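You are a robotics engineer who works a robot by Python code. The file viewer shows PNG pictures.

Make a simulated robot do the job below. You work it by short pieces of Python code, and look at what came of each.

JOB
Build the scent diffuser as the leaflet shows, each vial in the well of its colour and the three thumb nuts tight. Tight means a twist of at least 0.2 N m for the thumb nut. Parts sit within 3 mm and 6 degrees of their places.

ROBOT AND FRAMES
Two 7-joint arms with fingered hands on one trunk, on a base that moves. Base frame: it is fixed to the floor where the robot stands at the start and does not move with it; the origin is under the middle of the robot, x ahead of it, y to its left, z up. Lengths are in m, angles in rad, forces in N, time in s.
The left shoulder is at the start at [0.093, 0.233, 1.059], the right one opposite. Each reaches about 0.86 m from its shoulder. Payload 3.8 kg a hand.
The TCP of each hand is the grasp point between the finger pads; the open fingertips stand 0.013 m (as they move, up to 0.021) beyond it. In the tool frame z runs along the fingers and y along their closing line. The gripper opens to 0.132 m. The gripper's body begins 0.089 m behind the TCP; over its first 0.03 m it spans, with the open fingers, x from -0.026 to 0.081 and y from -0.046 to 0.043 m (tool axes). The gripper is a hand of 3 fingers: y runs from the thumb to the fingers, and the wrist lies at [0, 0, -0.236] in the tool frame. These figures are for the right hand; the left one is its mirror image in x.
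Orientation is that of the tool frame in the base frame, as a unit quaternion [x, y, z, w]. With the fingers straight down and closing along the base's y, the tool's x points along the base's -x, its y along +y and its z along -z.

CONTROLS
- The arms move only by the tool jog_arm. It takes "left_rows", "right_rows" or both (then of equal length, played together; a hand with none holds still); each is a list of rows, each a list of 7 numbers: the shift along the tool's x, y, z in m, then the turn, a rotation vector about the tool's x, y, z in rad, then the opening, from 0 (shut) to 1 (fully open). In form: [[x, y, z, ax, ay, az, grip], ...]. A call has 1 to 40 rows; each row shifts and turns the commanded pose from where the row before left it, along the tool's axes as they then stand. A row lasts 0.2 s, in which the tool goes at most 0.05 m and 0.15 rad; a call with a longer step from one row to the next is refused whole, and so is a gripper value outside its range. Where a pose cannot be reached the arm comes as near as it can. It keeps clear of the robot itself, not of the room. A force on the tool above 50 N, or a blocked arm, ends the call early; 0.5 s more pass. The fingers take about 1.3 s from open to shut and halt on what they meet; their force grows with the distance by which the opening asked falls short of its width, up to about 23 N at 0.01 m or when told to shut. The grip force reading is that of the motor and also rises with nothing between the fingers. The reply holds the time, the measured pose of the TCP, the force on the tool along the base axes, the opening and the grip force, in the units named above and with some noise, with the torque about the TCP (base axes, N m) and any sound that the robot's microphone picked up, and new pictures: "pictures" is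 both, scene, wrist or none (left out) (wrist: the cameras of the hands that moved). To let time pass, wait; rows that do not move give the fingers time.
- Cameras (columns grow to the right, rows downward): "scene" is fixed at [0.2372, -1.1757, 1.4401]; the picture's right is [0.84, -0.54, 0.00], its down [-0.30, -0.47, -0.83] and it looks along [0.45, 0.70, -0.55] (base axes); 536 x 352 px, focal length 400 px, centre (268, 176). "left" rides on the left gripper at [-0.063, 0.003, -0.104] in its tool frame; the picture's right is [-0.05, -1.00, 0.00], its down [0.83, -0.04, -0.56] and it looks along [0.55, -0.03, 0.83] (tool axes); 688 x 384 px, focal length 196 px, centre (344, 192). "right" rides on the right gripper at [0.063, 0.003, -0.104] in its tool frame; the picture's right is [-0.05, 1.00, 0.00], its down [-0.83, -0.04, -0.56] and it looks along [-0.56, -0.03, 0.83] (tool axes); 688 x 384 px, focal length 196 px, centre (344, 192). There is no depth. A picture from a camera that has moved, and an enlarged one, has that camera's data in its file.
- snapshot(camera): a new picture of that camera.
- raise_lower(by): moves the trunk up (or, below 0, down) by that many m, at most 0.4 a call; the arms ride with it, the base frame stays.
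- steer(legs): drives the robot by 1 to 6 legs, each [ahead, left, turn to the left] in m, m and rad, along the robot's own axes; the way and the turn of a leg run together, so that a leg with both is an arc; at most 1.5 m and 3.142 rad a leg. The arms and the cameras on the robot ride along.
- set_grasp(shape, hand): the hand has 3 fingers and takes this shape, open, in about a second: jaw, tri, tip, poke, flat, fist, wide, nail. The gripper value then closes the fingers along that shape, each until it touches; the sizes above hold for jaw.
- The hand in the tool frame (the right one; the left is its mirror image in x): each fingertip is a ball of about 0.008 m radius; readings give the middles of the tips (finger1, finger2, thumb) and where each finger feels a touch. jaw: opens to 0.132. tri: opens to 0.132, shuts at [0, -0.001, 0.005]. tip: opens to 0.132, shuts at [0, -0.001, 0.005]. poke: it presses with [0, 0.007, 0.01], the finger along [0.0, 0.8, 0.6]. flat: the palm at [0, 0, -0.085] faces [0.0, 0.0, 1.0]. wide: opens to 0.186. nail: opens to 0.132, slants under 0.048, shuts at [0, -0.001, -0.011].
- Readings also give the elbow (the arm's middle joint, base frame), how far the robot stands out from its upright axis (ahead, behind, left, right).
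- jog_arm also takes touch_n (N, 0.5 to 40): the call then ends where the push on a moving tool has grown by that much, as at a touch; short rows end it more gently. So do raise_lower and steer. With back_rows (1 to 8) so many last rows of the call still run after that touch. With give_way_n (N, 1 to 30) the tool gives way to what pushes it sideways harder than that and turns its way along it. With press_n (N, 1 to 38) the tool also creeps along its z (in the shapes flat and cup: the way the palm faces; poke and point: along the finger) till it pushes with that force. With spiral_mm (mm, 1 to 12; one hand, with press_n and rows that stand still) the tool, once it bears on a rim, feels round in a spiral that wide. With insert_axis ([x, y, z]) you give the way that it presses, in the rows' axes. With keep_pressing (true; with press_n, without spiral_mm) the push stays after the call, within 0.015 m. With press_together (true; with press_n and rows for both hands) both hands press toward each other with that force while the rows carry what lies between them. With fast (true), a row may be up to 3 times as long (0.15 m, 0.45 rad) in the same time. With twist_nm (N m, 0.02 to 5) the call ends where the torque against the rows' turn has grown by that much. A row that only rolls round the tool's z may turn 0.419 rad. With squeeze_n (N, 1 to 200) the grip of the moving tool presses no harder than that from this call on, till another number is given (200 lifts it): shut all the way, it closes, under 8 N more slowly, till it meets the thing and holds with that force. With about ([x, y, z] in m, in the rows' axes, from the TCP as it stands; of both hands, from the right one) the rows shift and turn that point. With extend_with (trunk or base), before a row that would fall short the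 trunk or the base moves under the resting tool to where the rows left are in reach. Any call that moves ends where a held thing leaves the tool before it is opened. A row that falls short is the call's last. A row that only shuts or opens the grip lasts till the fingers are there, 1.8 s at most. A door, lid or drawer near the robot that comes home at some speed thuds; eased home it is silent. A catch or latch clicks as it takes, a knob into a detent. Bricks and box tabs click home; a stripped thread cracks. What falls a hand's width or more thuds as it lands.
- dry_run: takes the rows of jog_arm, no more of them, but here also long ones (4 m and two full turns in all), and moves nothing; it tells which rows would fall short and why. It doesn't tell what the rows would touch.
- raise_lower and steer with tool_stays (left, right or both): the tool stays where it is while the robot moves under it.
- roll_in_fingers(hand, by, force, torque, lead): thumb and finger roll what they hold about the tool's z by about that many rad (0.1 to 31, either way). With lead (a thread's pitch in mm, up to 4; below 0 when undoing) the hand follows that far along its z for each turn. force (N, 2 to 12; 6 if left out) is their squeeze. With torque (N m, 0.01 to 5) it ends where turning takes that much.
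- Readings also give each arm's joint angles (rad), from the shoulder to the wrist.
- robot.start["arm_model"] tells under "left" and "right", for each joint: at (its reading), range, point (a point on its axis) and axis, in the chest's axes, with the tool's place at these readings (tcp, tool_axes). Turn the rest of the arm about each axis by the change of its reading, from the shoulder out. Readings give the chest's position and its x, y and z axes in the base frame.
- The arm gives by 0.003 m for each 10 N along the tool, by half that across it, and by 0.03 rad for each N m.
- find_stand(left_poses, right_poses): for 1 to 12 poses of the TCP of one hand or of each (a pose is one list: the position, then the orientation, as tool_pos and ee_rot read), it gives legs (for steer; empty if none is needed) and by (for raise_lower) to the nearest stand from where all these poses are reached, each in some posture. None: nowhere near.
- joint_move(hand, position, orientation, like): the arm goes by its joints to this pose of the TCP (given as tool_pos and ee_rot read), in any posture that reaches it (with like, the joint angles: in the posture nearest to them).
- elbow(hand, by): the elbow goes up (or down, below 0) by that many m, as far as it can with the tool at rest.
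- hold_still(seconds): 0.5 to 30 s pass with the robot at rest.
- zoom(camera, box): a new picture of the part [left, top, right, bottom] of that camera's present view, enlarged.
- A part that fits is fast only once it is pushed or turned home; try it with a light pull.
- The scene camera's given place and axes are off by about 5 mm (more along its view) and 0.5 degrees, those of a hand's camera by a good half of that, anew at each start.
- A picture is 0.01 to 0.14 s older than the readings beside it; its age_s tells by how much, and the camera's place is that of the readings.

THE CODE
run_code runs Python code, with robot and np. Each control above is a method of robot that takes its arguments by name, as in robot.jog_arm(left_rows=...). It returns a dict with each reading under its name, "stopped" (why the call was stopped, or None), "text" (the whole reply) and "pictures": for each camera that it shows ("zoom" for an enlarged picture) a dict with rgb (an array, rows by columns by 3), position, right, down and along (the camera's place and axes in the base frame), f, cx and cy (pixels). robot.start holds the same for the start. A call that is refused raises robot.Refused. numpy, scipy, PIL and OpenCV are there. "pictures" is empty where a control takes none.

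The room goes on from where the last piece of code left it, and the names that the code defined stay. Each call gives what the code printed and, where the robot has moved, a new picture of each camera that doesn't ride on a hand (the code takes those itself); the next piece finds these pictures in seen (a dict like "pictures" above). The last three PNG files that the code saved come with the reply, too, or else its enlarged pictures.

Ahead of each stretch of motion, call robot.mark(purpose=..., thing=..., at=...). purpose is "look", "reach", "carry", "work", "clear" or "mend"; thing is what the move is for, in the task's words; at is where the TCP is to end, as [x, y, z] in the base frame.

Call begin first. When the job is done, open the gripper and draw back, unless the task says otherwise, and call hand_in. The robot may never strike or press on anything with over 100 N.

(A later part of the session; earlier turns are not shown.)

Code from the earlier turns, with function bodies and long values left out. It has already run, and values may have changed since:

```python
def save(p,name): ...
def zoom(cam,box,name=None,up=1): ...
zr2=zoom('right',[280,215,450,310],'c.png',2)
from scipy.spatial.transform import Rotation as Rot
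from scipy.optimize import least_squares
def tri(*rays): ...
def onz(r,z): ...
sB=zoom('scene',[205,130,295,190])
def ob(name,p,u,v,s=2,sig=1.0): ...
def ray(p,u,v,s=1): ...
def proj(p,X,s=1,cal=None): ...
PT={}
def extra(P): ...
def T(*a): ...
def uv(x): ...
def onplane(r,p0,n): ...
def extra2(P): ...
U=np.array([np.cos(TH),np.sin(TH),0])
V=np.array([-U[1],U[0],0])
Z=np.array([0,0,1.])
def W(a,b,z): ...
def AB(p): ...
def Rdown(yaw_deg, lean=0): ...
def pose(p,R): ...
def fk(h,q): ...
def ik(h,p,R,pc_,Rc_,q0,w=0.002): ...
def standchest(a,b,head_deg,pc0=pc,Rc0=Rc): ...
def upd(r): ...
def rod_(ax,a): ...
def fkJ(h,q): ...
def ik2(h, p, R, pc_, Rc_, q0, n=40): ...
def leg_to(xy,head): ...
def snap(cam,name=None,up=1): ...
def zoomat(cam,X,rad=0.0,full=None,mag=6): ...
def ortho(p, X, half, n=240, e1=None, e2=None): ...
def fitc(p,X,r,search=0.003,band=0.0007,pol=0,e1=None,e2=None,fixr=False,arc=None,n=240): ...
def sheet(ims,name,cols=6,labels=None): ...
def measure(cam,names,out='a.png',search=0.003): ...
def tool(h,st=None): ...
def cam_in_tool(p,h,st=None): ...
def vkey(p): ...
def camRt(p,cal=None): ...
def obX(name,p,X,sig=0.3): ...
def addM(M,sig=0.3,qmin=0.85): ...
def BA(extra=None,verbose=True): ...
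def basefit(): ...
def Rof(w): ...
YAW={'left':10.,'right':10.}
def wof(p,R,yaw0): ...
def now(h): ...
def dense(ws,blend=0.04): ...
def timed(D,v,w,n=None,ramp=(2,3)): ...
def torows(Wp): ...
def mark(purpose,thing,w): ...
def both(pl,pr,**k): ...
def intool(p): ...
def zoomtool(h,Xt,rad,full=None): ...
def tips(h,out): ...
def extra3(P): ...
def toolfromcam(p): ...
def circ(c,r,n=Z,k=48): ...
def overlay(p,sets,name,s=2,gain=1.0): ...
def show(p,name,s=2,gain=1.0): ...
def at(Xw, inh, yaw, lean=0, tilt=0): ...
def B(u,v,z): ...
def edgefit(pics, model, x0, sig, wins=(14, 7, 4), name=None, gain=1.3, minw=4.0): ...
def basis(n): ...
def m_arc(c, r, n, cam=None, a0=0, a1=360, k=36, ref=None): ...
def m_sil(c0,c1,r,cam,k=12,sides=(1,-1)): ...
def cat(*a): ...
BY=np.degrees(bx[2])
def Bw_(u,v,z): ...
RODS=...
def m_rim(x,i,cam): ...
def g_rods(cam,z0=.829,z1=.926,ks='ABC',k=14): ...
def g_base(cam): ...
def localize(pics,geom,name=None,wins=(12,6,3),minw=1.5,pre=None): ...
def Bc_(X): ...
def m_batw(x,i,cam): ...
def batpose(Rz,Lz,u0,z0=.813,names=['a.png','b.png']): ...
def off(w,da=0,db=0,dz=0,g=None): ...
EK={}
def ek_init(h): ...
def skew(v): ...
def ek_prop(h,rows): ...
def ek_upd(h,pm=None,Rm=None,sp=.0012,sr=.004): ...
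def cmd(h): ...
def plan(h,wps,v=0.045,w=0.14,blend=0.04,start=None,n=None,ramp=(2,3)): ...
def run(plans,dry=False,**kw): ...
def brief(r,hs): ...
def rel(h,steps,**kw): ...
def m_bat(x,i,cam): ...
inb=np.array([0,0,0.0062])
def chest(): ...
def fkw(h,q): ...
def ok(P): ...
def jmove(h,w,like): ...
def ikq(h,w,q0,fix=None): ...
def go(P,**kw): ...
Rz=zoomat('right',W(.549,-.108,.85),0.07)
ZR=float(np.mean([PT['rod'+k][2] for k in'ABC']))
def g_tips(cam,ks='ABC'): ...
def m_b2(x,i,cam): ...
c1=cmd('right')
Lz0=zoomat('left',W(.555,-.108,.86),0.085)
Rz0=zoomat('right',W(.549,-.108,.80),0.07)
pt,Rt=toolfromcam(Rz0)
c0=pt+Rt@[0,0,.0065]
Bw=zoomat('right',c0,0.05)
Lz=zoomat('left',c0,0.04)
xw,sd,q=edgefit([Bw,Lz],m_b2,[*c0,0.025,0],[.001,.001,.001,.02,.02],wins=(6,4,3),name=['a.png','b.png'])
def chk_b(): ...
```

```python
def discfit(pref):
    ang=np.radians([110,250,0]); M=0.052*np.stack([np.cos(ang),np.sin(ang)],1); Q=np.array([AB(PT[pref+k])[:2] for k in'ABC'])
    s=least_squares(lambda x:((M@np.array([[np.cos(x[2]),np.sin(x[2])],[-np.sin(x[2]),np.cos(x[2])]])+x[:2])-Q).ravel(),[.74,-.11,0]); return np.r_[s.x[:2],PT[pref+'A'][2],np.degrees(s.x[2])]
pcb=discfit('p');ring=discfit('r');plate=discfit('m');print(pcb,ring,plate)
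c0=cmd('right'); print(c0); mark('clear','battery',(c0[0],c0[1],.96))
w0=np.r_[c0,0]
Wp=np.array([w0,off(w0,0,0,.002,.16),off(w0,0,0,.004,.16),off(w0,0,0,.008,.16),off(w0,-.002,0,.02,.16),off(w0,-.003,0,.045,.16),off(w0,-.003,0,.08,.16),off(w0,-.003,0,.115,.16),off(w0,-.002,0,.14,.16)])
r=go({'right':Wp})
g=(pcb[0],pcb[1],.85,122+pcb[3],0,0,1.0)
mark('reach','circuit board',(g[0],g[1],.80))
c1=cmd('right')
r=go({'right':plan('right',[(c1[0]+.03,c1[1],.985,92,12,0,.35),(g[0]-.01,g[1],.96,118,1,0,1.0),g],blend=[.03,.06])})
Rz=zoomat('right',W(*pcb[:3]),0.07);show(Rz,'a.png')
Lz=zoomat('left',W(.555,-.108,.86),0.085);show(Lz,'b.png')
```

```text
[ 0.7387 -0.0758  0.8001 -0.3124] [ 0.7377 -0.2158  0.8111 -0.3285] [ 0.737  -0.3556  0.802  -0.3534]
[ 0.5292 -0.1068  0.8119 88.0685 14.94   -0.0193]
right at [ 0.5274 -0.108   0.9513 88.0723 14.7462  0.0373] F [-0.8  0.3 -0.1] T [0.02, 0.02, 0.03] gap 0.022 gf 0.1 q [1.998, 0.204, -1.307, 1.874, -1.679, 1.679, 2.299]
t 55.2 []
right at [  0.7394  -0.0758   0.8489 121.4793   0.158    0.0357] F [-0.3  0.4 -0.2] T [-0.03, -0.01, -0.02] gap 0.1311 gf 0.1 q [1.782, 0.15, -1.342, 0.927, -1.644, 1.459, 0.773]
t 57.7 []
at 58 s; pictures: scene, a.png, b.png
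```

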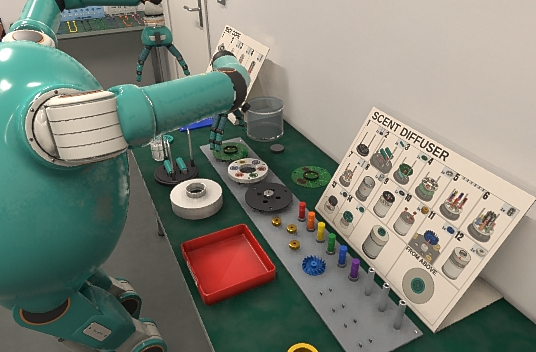

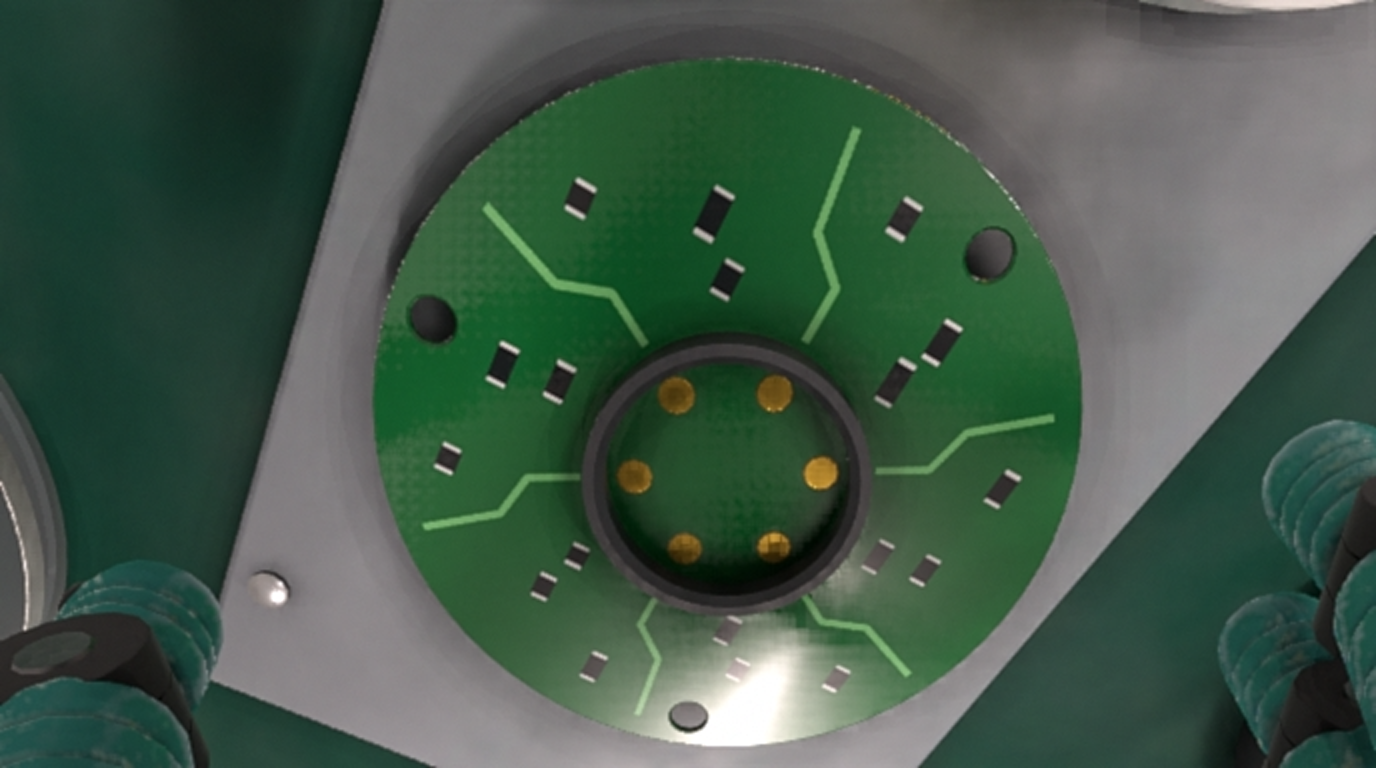

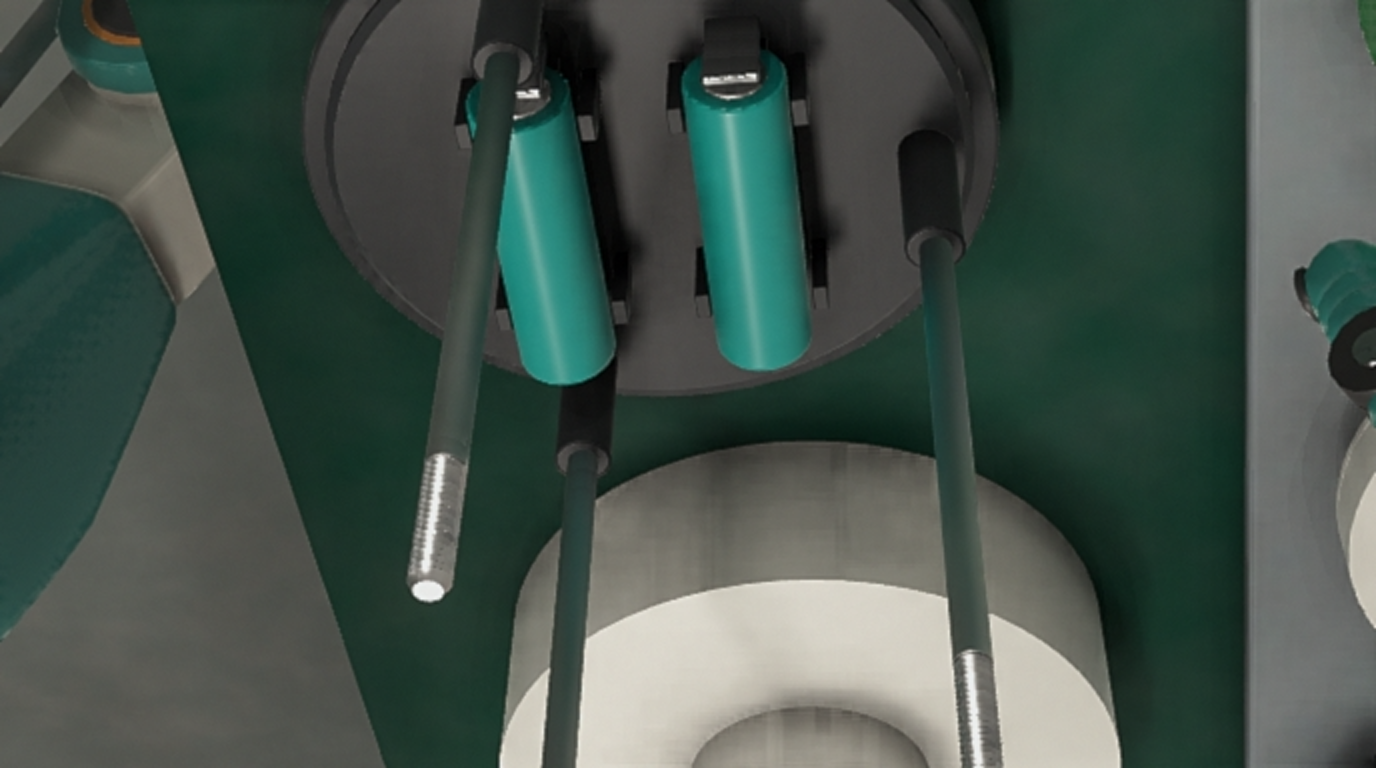

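```python
def frame(x,R0=None):
    R0=np.array([U,V,Z]).T if R0 is None else R0
    return np.array(x[:3]),R0@Rot.from_euler('ZYX',[x[3],x[4],x[5]]).as_matrix()
HOLE=[np.array([*RODS[k],0]) for k in'ABC']
def pol(r,a,z=0): return np.array([r*np.cos(np.radians(a)),r*np.sin(np.radians(a)),z])
PCB=dict(R=.0585,rh=.0038,rp=.0155,pr=.003)
def g_pcb(c,R,cam,D=PCB):
    n=R[:,2]
    return cat(m_arc(c,D['R'],n,cam,k=90),*[m_arc(c+R@h,D['rh'],n,cam,k=14) for h in HOLE],*[m_arc(c+R@pol(D['rp'],30+60*k),D['pr'],n,cam,k=12) for k in range(6)])
def m(x,i,cam): return g_pcb(*frame([*x[:4],0,0]),cam,dict(R=x[4],rh=x[5],rp=x[6],pr=x[7]))
x,sd,q=edgefit([Rz],m,[*W(*pcb[:3]),np.radians(pcb[3]),.059,.0038,.0157,.003],[.002,.002,.002,.02,.002,.0005,.001,.0005],wins=(14,8,4,3),name=['a.png'])
print(AB(x[:3]),np.degrees(x[3]),x[4:],sd,q)
PCB=dict(R=x[4],rh=x[5],rp=x[6],pr=x[7])
pt,Rt=toolfromcam(Rz);print(wof(pt,Rt,120),cmd('right'),'pcb rel',AB(x[:3]-pt))
xp=x
sz=zoomat('scene',W(*pcb[:3]),0.06);overlay(sz,[circ(W(*pcb[:3]),x[4],k=80),circ(W(*pcb[:3])-Z*.002,x[4],k=80)],'b.png',gain=1.4)
```

```text
[ 0.7384 -0.0756  0.7999] -0.4569367191538929 [0.0588 0.0038 0.0158 0.0029] [0.0001 0.0002 0.0004 0.0026 0.0002 0.0001 0.0001 0.0001] (0.85, 0.26)
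[  0.7384  -0.0761   0.8501 121.5091   0.1501   0.1735] [  0.7389  -0.0759   0.8498 121.6672   0.0035   0.0066] pcb rel [ 0.      0.0005 -0.0502]
at 58 s; pictures: a.png, b.png
```

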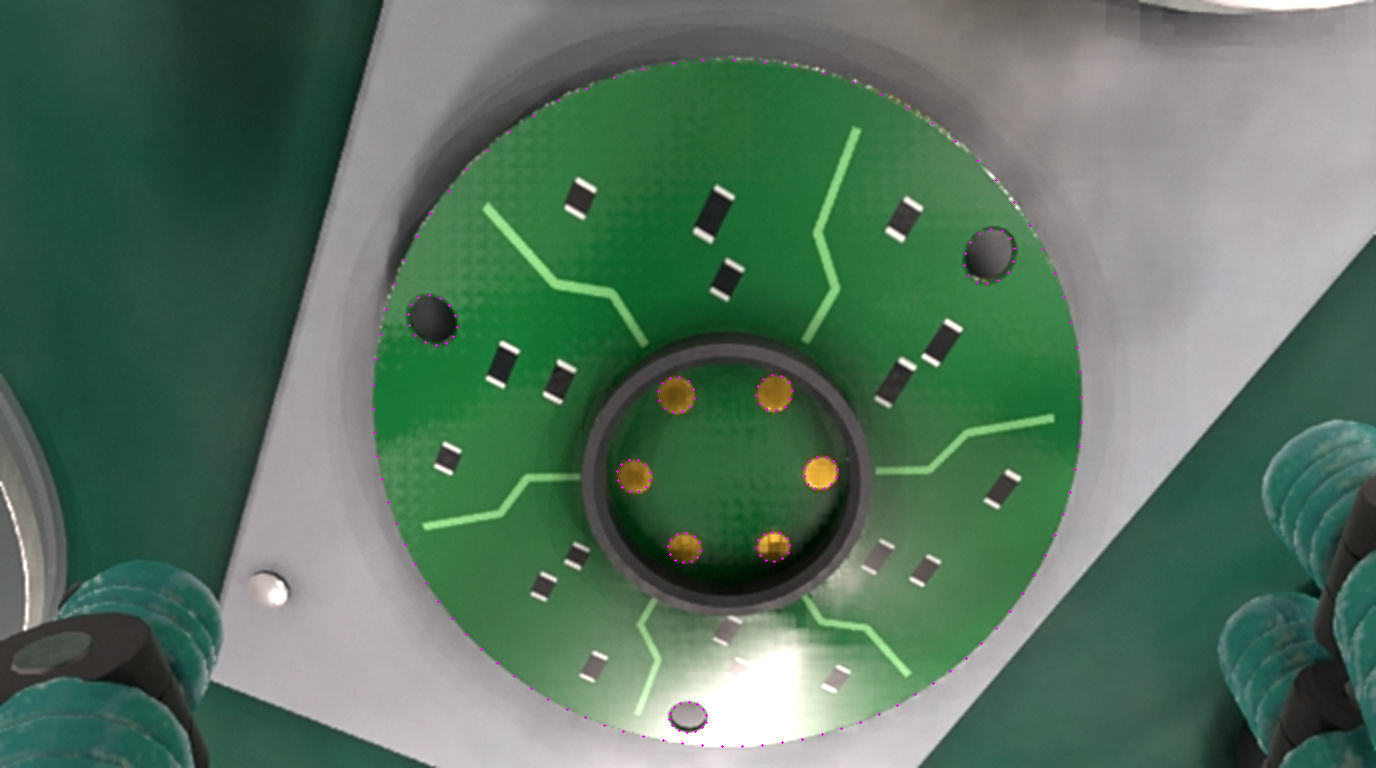

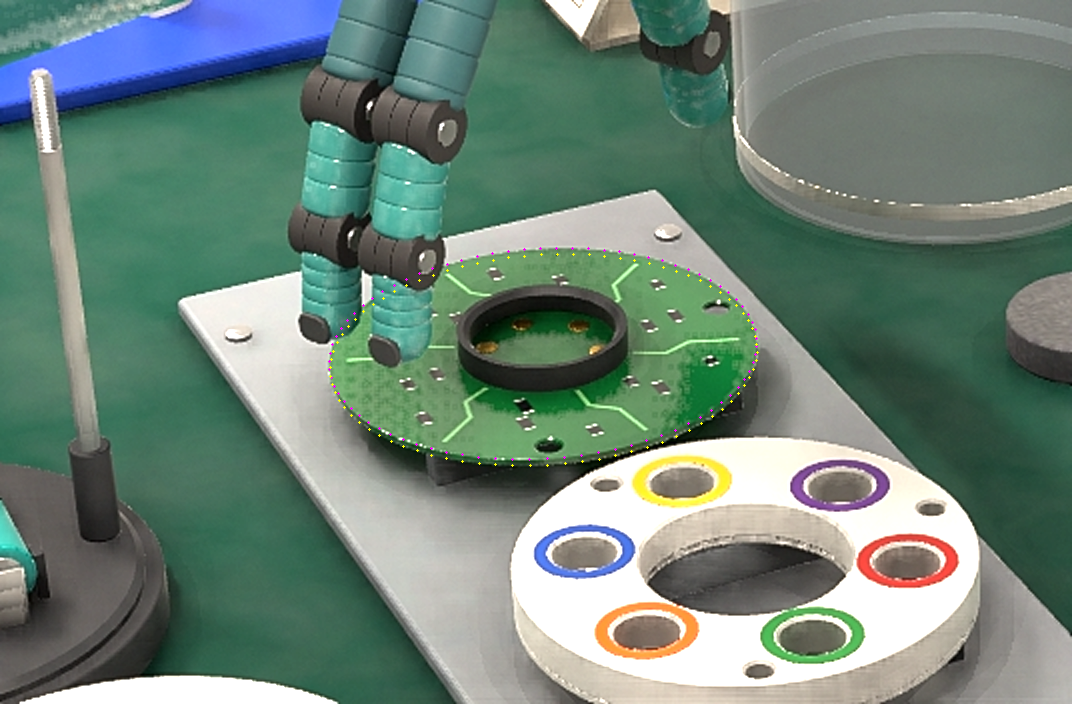

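```python
for nm,p,u,v in[('scene near corner',sz,443,485),('scene near corner2',sz,430,470),('scene far',sz,741,412),('r1',zr2,1000,297),('r1b',zr2,1024,298),('r2',zr2,1175,308),('r2b',zr2,1197,309)]:
    d=AB(onz(ray(p,u,v,2),.786))-pcb[:3]; print(nm,d,np.hypot(*d[:2]).round(4),np.degrees(np.arctan2(d[1],d[0])).round())
for nm,p,u,v in[('ring',sB,402,643),('ring far',sB,730,552),('r1',zr2,586,287),('r2',zr2,785,294)]:
    d=AB(onz(ray(p,u,v,2),.786))-ring[:3]; print(nm,d,np.hypot(*d[:2]).round(4),np.degrees(np.arctan2(d[1],d[0])).round())
```

```text
scene near corner [-0.0431 -0.0328 -0.0141] 0.0542 -143.0
scene near corner2 [-0.0434 -0.0238 -0.0141] 0.0496 -151.0
scene far [ 0.044  -0.0341 -0.0141] 0.0557 -38.0
r1 [-0.0458 -0.0333 -0.0141] 0.0566 -144.0
r1b [-0.0457 -0.0252 -0.0141] 0.0521 -151.0
r2 [-0.0432  0.0269 -0.0141] 0.0508 148.0
r2b [-0.043   0.0344 -0.0141] 0.0551 141.0
ring [-0.0444 -0.0324 -0.0251] 0.0549 -144.0
ring far [ 0.0456 -0.0328 -0.0251] 0.0561 -36.0
r1 [-0.0428 -0.0325 -0.0251] 0.0537 -143.0
r2 [-0.0426  0.0344 -0.0251] 0.0547 141.0
at 58 s; pictures: none, as the robot has not moved
```

```python
c1=cmd('right'); d=AB(xp[:3]-pt)
P=plan('right',[off(c1,d[0],d[1],d[2]+.002,0.97)],v=.022)
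P=np.vstack([P,np.r_[P[-1][:6],0.0]])
r=go({'right':P},squeeze_n=9)
print(r['right_fingertips'])
def inhand(g,x0,rad,name='a.png',sig=[.002,.002,.002,.02,.02,.02],wins=(14,8,4,3),h='right',R0=None):
    p=zoomtool(h,x0[:3],rad); R0=np.diag([1.,-1,-1]) if R0 is None else R0
    x,sd,q=edgefit([p],lambda x,i,cam:g(*frame(x,R0),cam),x0,sig,wins=wins,name=[name])
    print('in hand',x[:3],np.degrees(x[3:]).round(2),'sd',sd[:3]*1000,np.degrees(sd[3:]).round(2),q); return x
def yaw_in_tool(hand_yaw,part_yaw): return np.radians(part_yaw-(hand_yaw+180))
xh=inhand(g_pcb,[0,0,.002,yaw_in_tool(121.5,-.45),0,0],0.065)
```

```text
right at [  0.7387  -0.0761   0.8021 121.4792   0.2549  -0.0254] F [-0.5  0.1  0.2] T [0.03, 0.0, 0.01] gap 0.1135 gf 9.3 q [1.717, 0.099, -1.381, 0.85, -1.681, 1.386, 0.74]
t 60.0 ['right_touch: [[0.0107, 0.057, 0.0033], [-0.0094, 0.0572, 0.0026], [0.0013, -0.0603, 0.0032]]']
[[0.0117, 0.0635, 0.0062], [-0.0121, 0.0633, 0.0052], [0.0003, -0.0671, 0.0051]]
in hand [ 0.0004 -0.0011  0.0013] [-301.96    0.55   -0.24] sd [0.0749 0.0885 0.1187] [0.16 0.19 0.19] (0.62, 0.47)
at 60 s; pictures: scene, a.png
```

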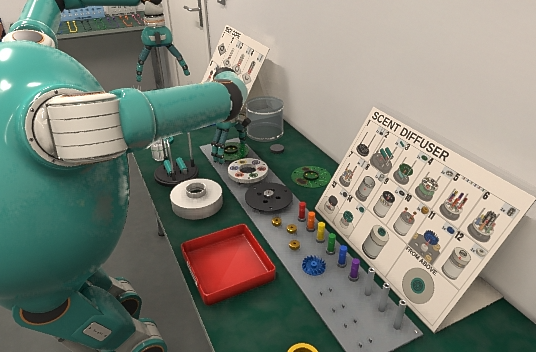

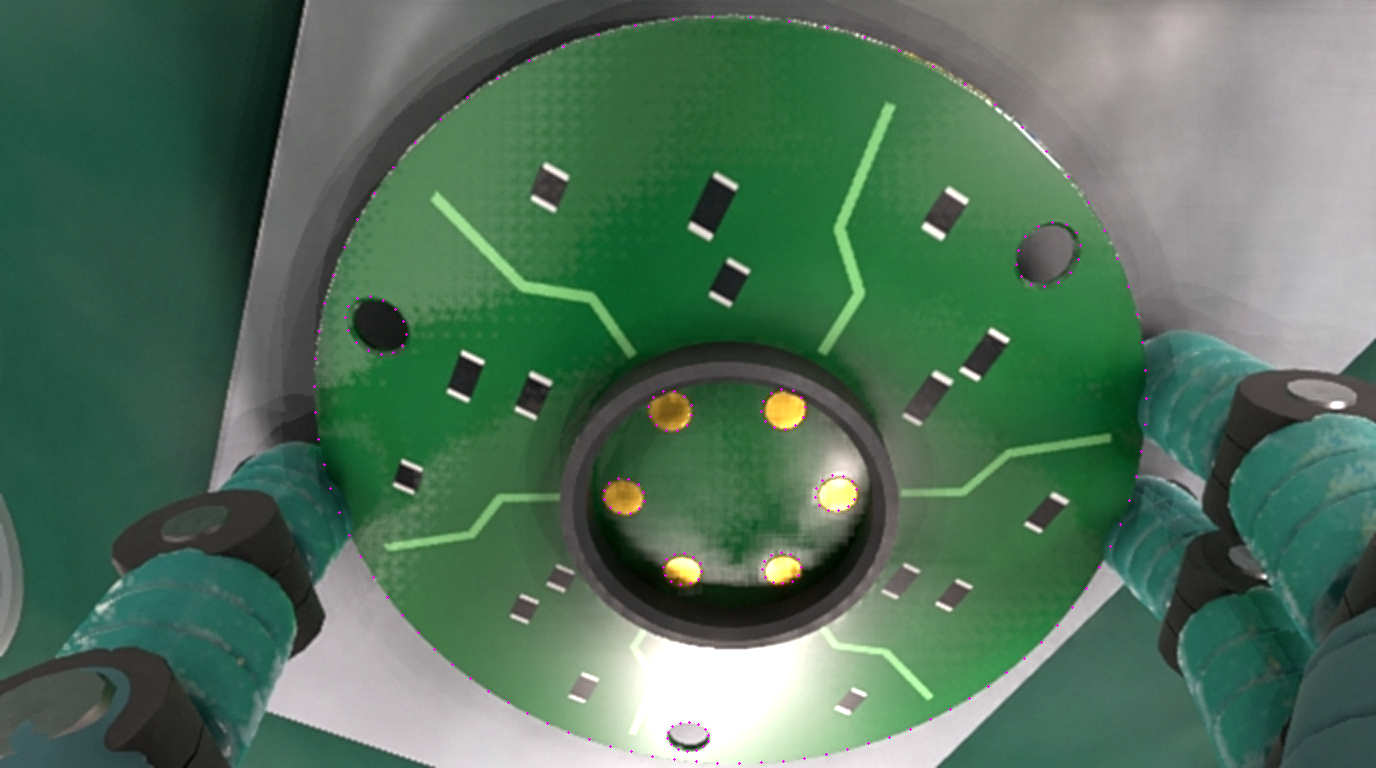

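```python
RT0=np.diag([1.,-1,-1]); RW0=np.array([U,V,Z]).T
def toolfor(xh,Xw,yaw,h='right'):
    c,R=frame(xh,RT0); Rp=RW0@Rot.from_euler('Z',np.radians(yaw)).as_matrix(); Rt=Rp@R.T
    return wof(W(*Xw)-Rt@c,Rt,YAW[h])
xh0=xh.copy(); xh0[4:]=0
hv=toolfor(xh0,B(0,0,ZR+.014),BY); print(hv)
mark('carry','circuit board',(hv[0],hv[1],.828))
c1=cmd('right')
r=go({'right':plan('right',[off(c1,0,0,.165),off(hv,.0,0,.025),hv],blend=[.07,.015],v=.04)})
xh=inhand(g_pcb,xh,0.065)
Lz=zoomat('left',W(*B(0,0,.92)),0.10);show(Lz,'b.png')
sz=zoomat('scene',W(*B(0,0,.90)),0.09);show(sz,'c.png')
```

```text
[  0.5484  -0.1075   0.9454 120.4935   0.       0.    ]
right at [  0.5478  -0.1071   0.9462 120.3987   0.2546  -0.0278] F [-0.2  0.5 -0.6] T [0.02, -0.02, 0.01] gap 0.1093 gf 8.8 q [1.904, 0.304, -1.258, 1.758, -1.534, 1.588, 1.504]
t 62.7 ['right_touch: [[0.011, 0.0554, 0.0019], [-0.0112, 0.0553, 0.002], [0.0012, -0.06, 0.0021]]']
in hand [ 0.0006 -0.0016  0.0004] [-302.12    0.67   -0.68] sd [0.0713 0.0931 0.1233] [0.17 0.21 0.21] (0.63, 0.49)
at 63 s; pictures: scene, a.png, b.png, c.png
```

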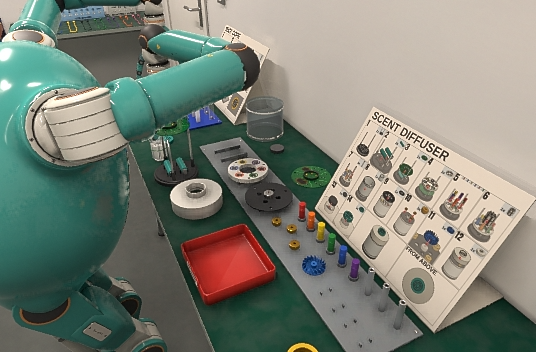

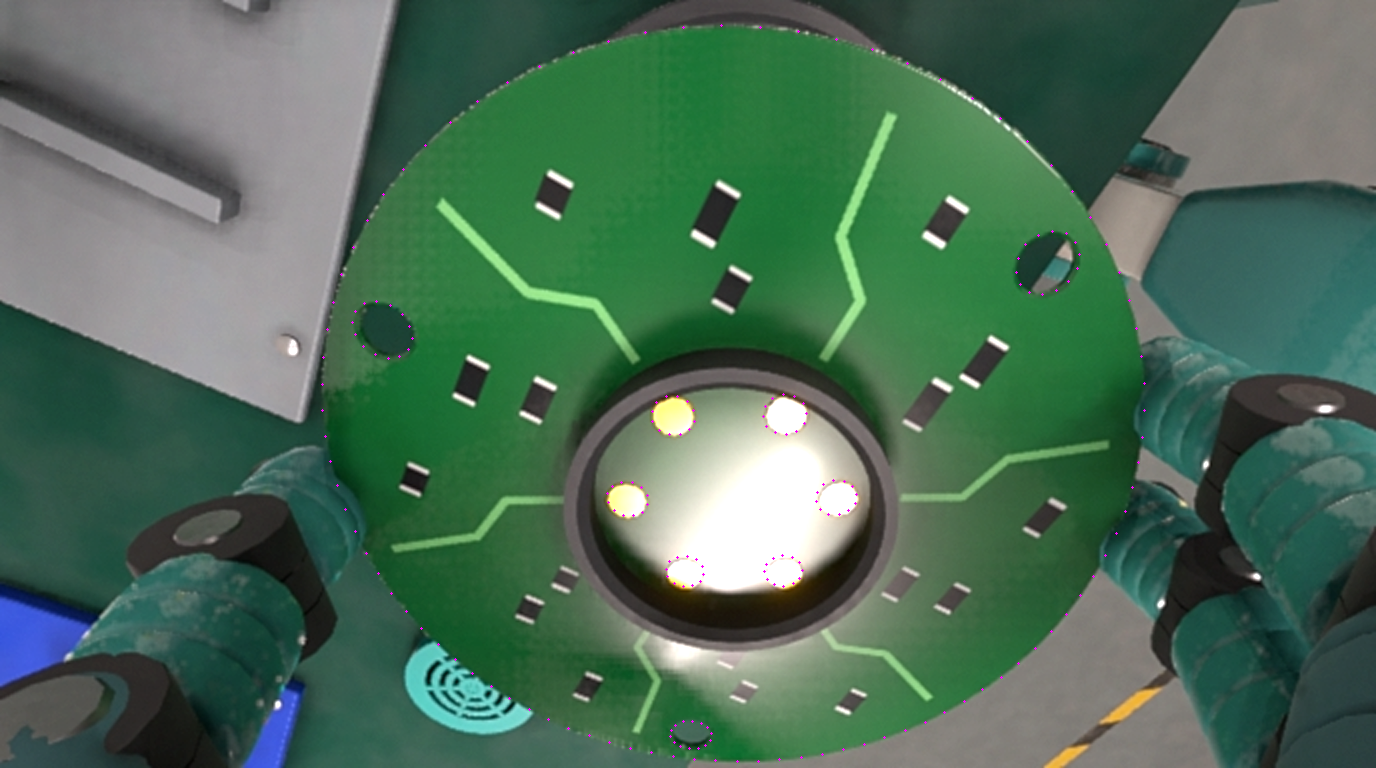

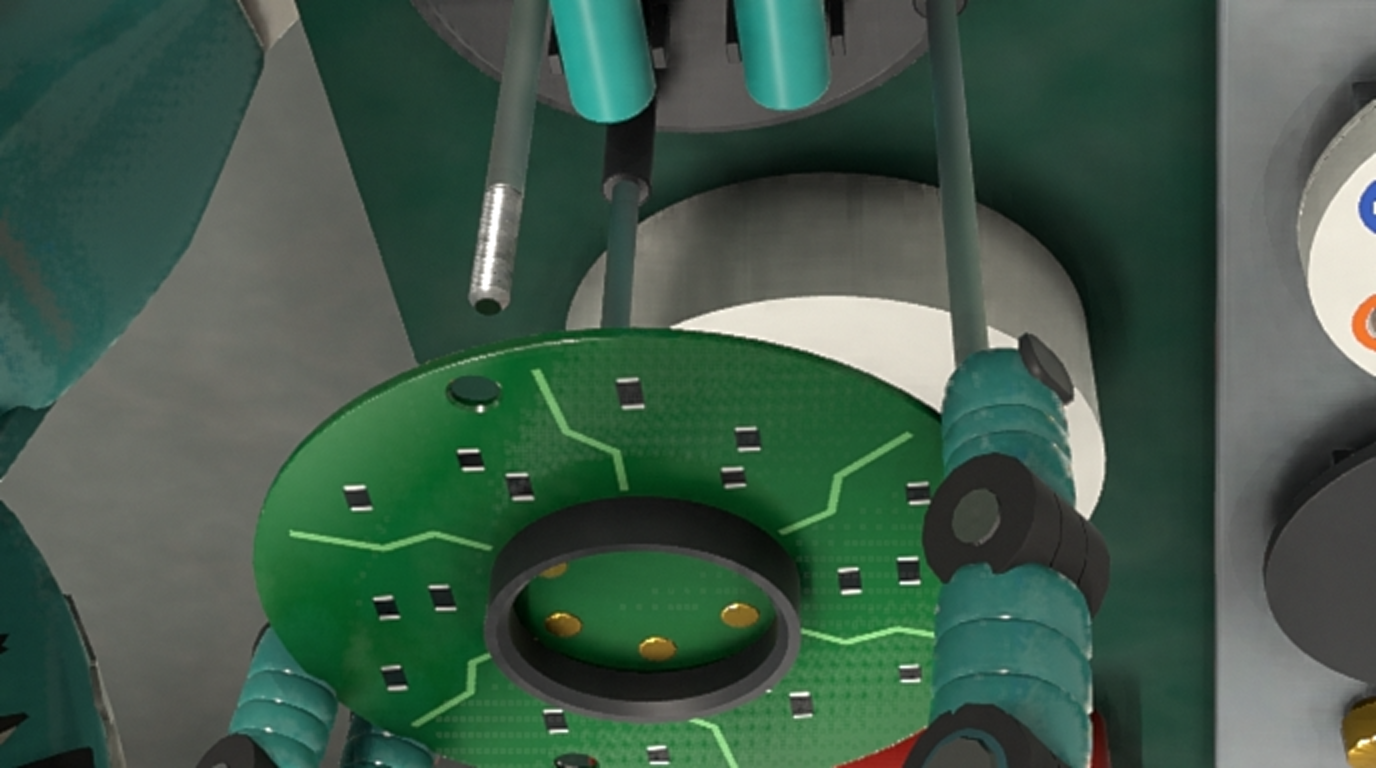

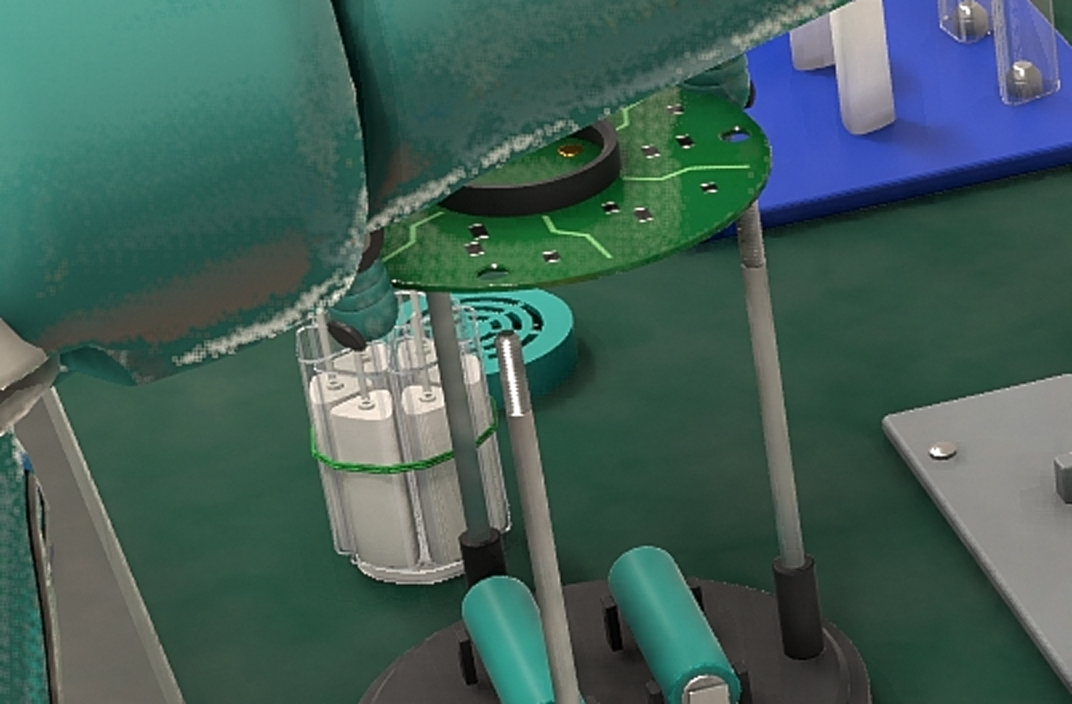

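```python
def locL(name=None):
    Lz0=zoomat('left',W(.555,-.108,.86),0.085); localize([Lz0],lambda c,i:cat(g_base(c),g_rods(c,.829,.912),g_tips(c,'A')),name=[name]); return Lz0
locL()
Lz=zoomat('left',W(*B(0,0,.945)),0.07); sz=zoomat('scene',W(*B(0,0,.93)),0.06)
pt,Rt=EK['right'][:2]; c,R=frame(xh,RT0); cw=pt+Rt@c; e=Rot.from_matrix(RW0.T@Rt@R).as_euler('ZYX'); print('predicted',Bc_(cw),np.degrees(e))
def m(x,i,cam):
    c,R=frame(x); n=R[:,2]; D=PCB
    return cat(m_arc(c,D['R'],n,cam,*( (80,280) if i==0 else (70,130)),k=50),m_arc(c-n*.0016,D['R'],n,cam,-75,75,k=40),*[m_arc(c+R@h,D['rh'],n,cam,k=14) for h in HOLE],*[m_arc(c+R@pol(D['rp'],30+60*k,.0002),D['pr'],n,cam,k=12) for k in range(6)],m_arc(c+n*x[6],x[7],n,cam,k=40),m_arc(c+n*x[6],x[8],n,cam,k=40),m_arc(c,x[7],n,cam,-70,70,k=20))
x,sd,q=edgefit([Lz,sz],m,[*cw,*e,.007,.0238,.021],[.002]*3+[.02]*3+[.001]*3,wins=(8,5,3),name=['b.png','c.png'])
print('seen',Bc_(x[:3]),np.degrees(x[3:6]),x[6:],sd,q,BY)
```

```text
view left [ 1.11  0.03 -0.8   0.35  0.94  0.11] sd [0.38 0.45 0.48 1.02 0.89 1.23] (0.58, 0.47)
predicted [0.0004 0.0001 0.9451] [-1.636   0.6538 -0.665 ]
seen [-0.0002  0.0007  0.9453] [-1.7057  0.3198 -0.5597] [0.0076 0.0234 0.0216] [0.0001 0.0001 0.0001 0.0036 0.0018 0.0013 0.0001 0.0001 0.0001] (0.57, 0.44) -1.463823656321169
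at 63 s; pictures: b.png, c.png
```

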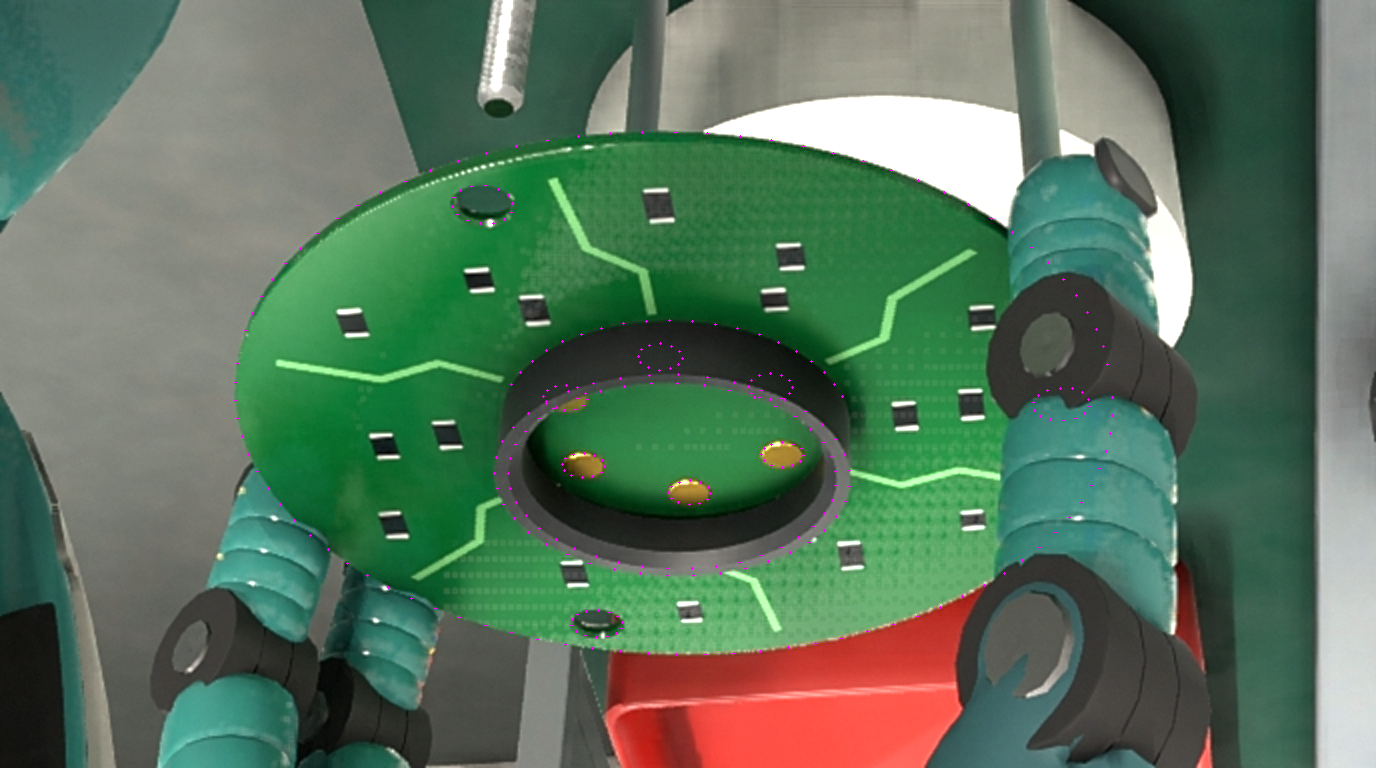

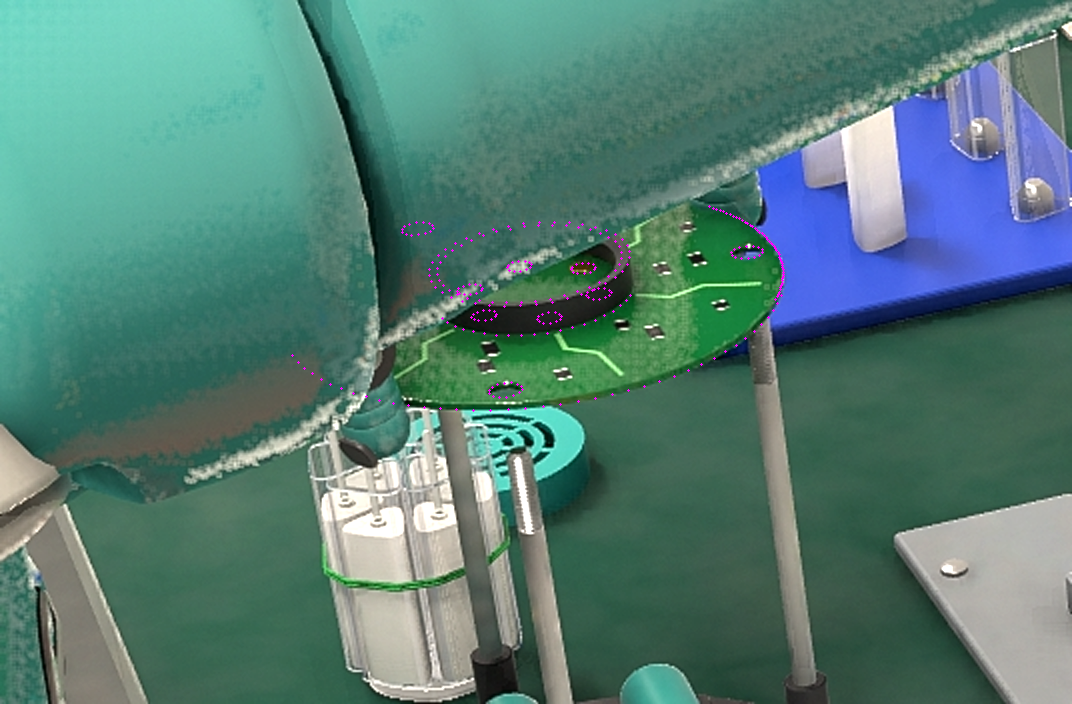

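```python
r=rel('right',[[0.0001,-0.0005,-0.005,0.22,0]]+[[0,0,-0.005,0,0]]+[[0,0,-0.003,0,0]]*3+[[0,0,-0.005,0,0]],touch_n=3)
xh2=inhand(g_pcb,xh,0.065)
Lz=zoomat('left',W(*B(0,0,.92)),0.08);show(Lz,'b.png')
```

```text
right at [  0.549   -0.1083   0.9221 120.9082   0.2548  -0.0267] F [-0.5  0.8  0. ] T [0.01, -0.03, -0.04] gap 0.1093 gf 9.0 q [1.868, 0.293, -1.297, 1.758, -1.578, 1.557, 1.496]
t 64.3 ['right_touch: [[0.011, 0.0559, 0.0019], [-0.0112, 0.0563, 0.0025], [0.0001, -0.0601, 0.002]]']
in hand [ 0.0007 -0.0015  0.0002] [-302.13    0.52   -0.5 ] sd [0.071  0.0904 0.1258] [0.22 0.22 0.22] (0.59, 0.56)
at 64 s; pictures: scene, a.png, b.png
```

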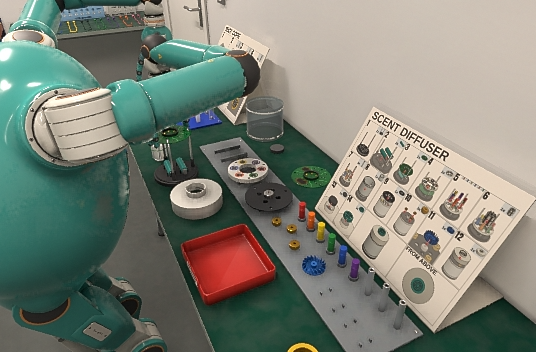

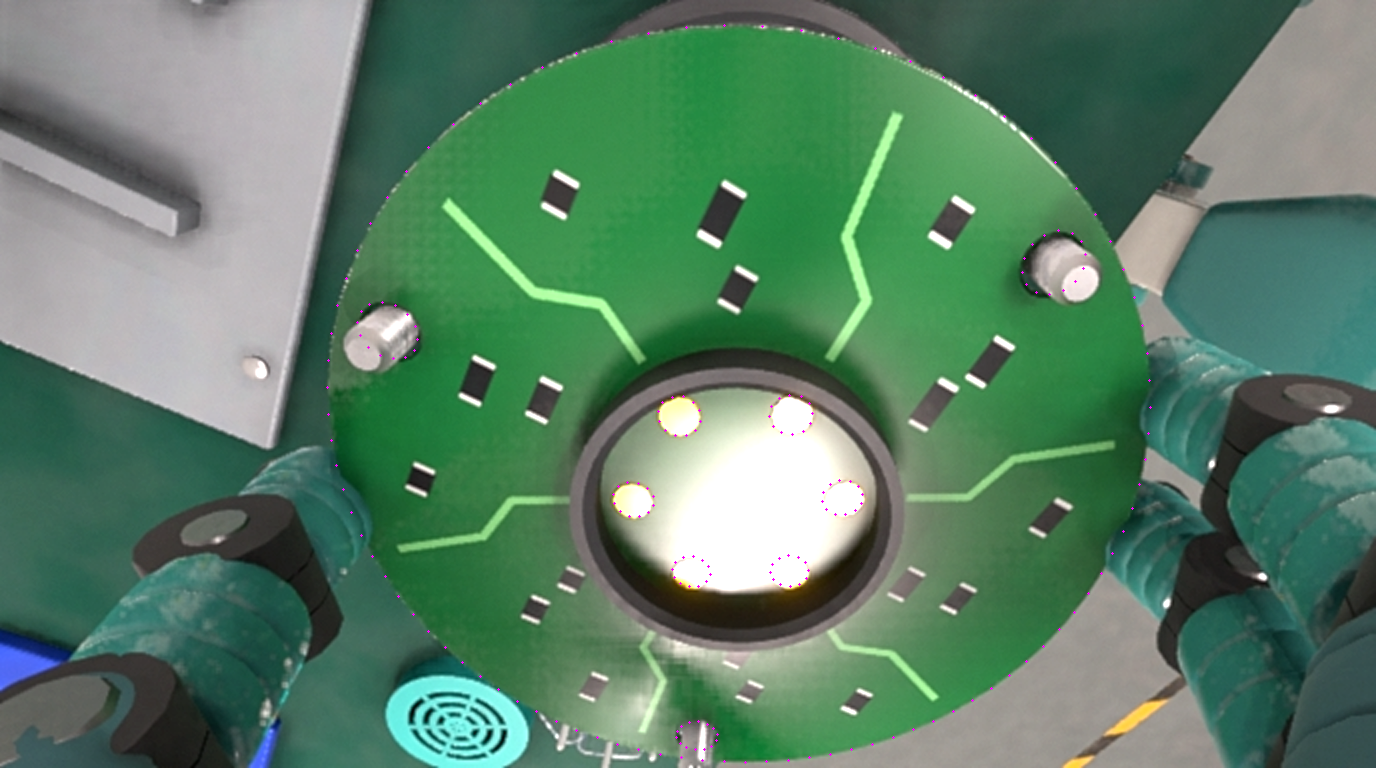

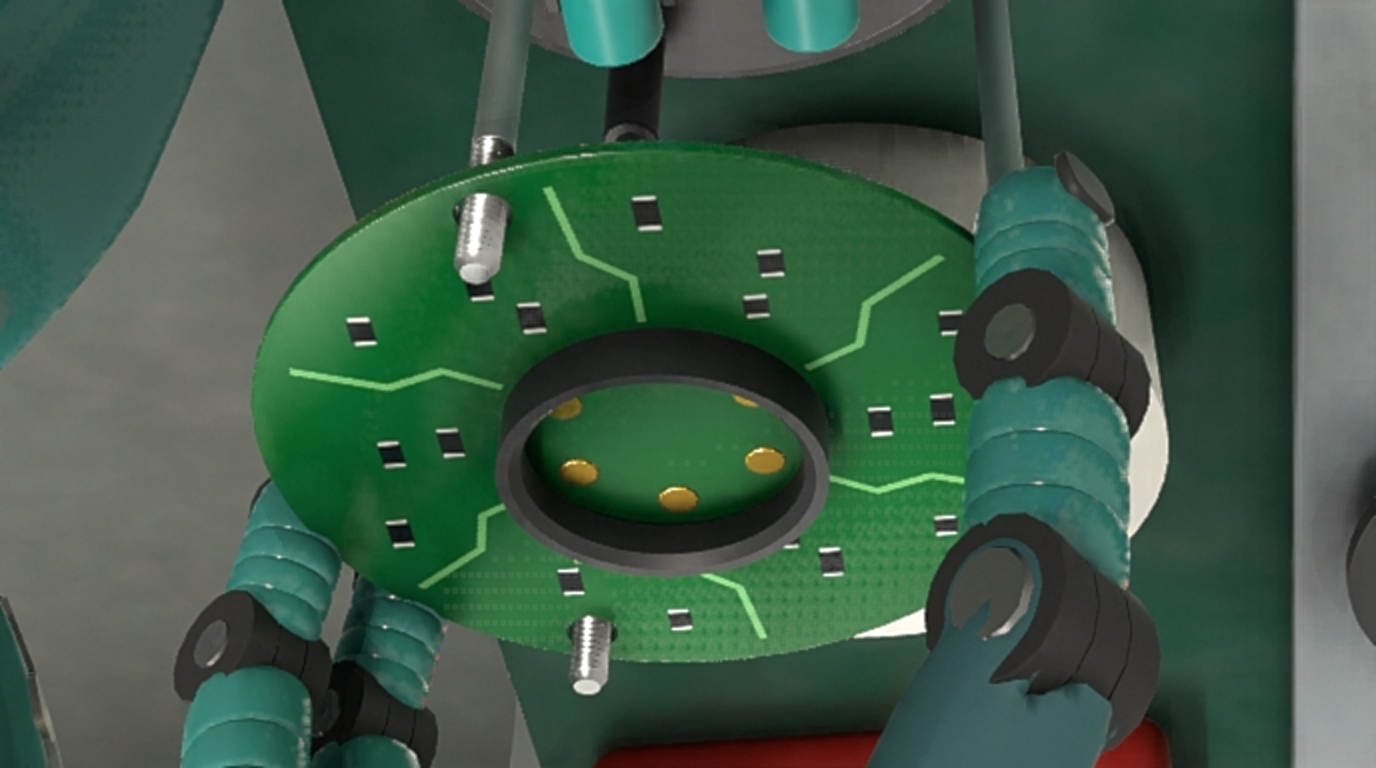

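```python
r=rel('right',[[0,0,-d,0,0] for d in(.006,.012,.014,.014,.012,.008,.005)])
r=rel('right',[[0,0,-0.005,0,0]]*4+[[0,0,-0.002,0,0]]*5,touch_n=3.5)
Lz=zoomat('left',W(*B(0,0,.87)),0.10);show(Lz,'b.png')
sz=zoomat('scene',W(*B(0,0,.86)),0.08);overlay(sz,[circ(Bw_(0,0,.8254),.0588,k=80)],'c.png',gain=1.3)
```

```text
right at [  0.5484  -0.1075   0.8503 120.9082   0.2548  -0.0267] F [ 0.6  0.8 -0.7] T [0.02, 0.02, 0.0] gap 0.1092 gf 8.9 q [1.765, 0.257, -1.41, 1.731, -1.705, 1.466, 1.489]
t 65.9 ['right_touch: [[0.0106, 0.0558, 0.0012], [-0.0107, 0.0557, 0.0013], [0.0011, -0.0598, 0.0032]]']
right at [  0.5494  -0.1067   0.823  120.9082   0.2548  -0.0267] F [-0.6 -0.3 -0.8] T [-0.01, 0.0, -0.01] gap 0.1092 gf 8.7 q [1.724, 0.236, -1.454, 1.7, -1.752, 1.429, 1.478]
t 68.5 ['right_touch: [[0.0109, 0.0567, -0.003], [-0.0106, 0.0572, -0.003], [0.0004, -0.0593, -0.0017]]', "stopped in row 9 (right hand): the force on the tool changed by as much as was asked; the commanded pose now lies on the row's line, as far along as the tool got"]
at 69 s; pictures: scene, b.png, c.png
```

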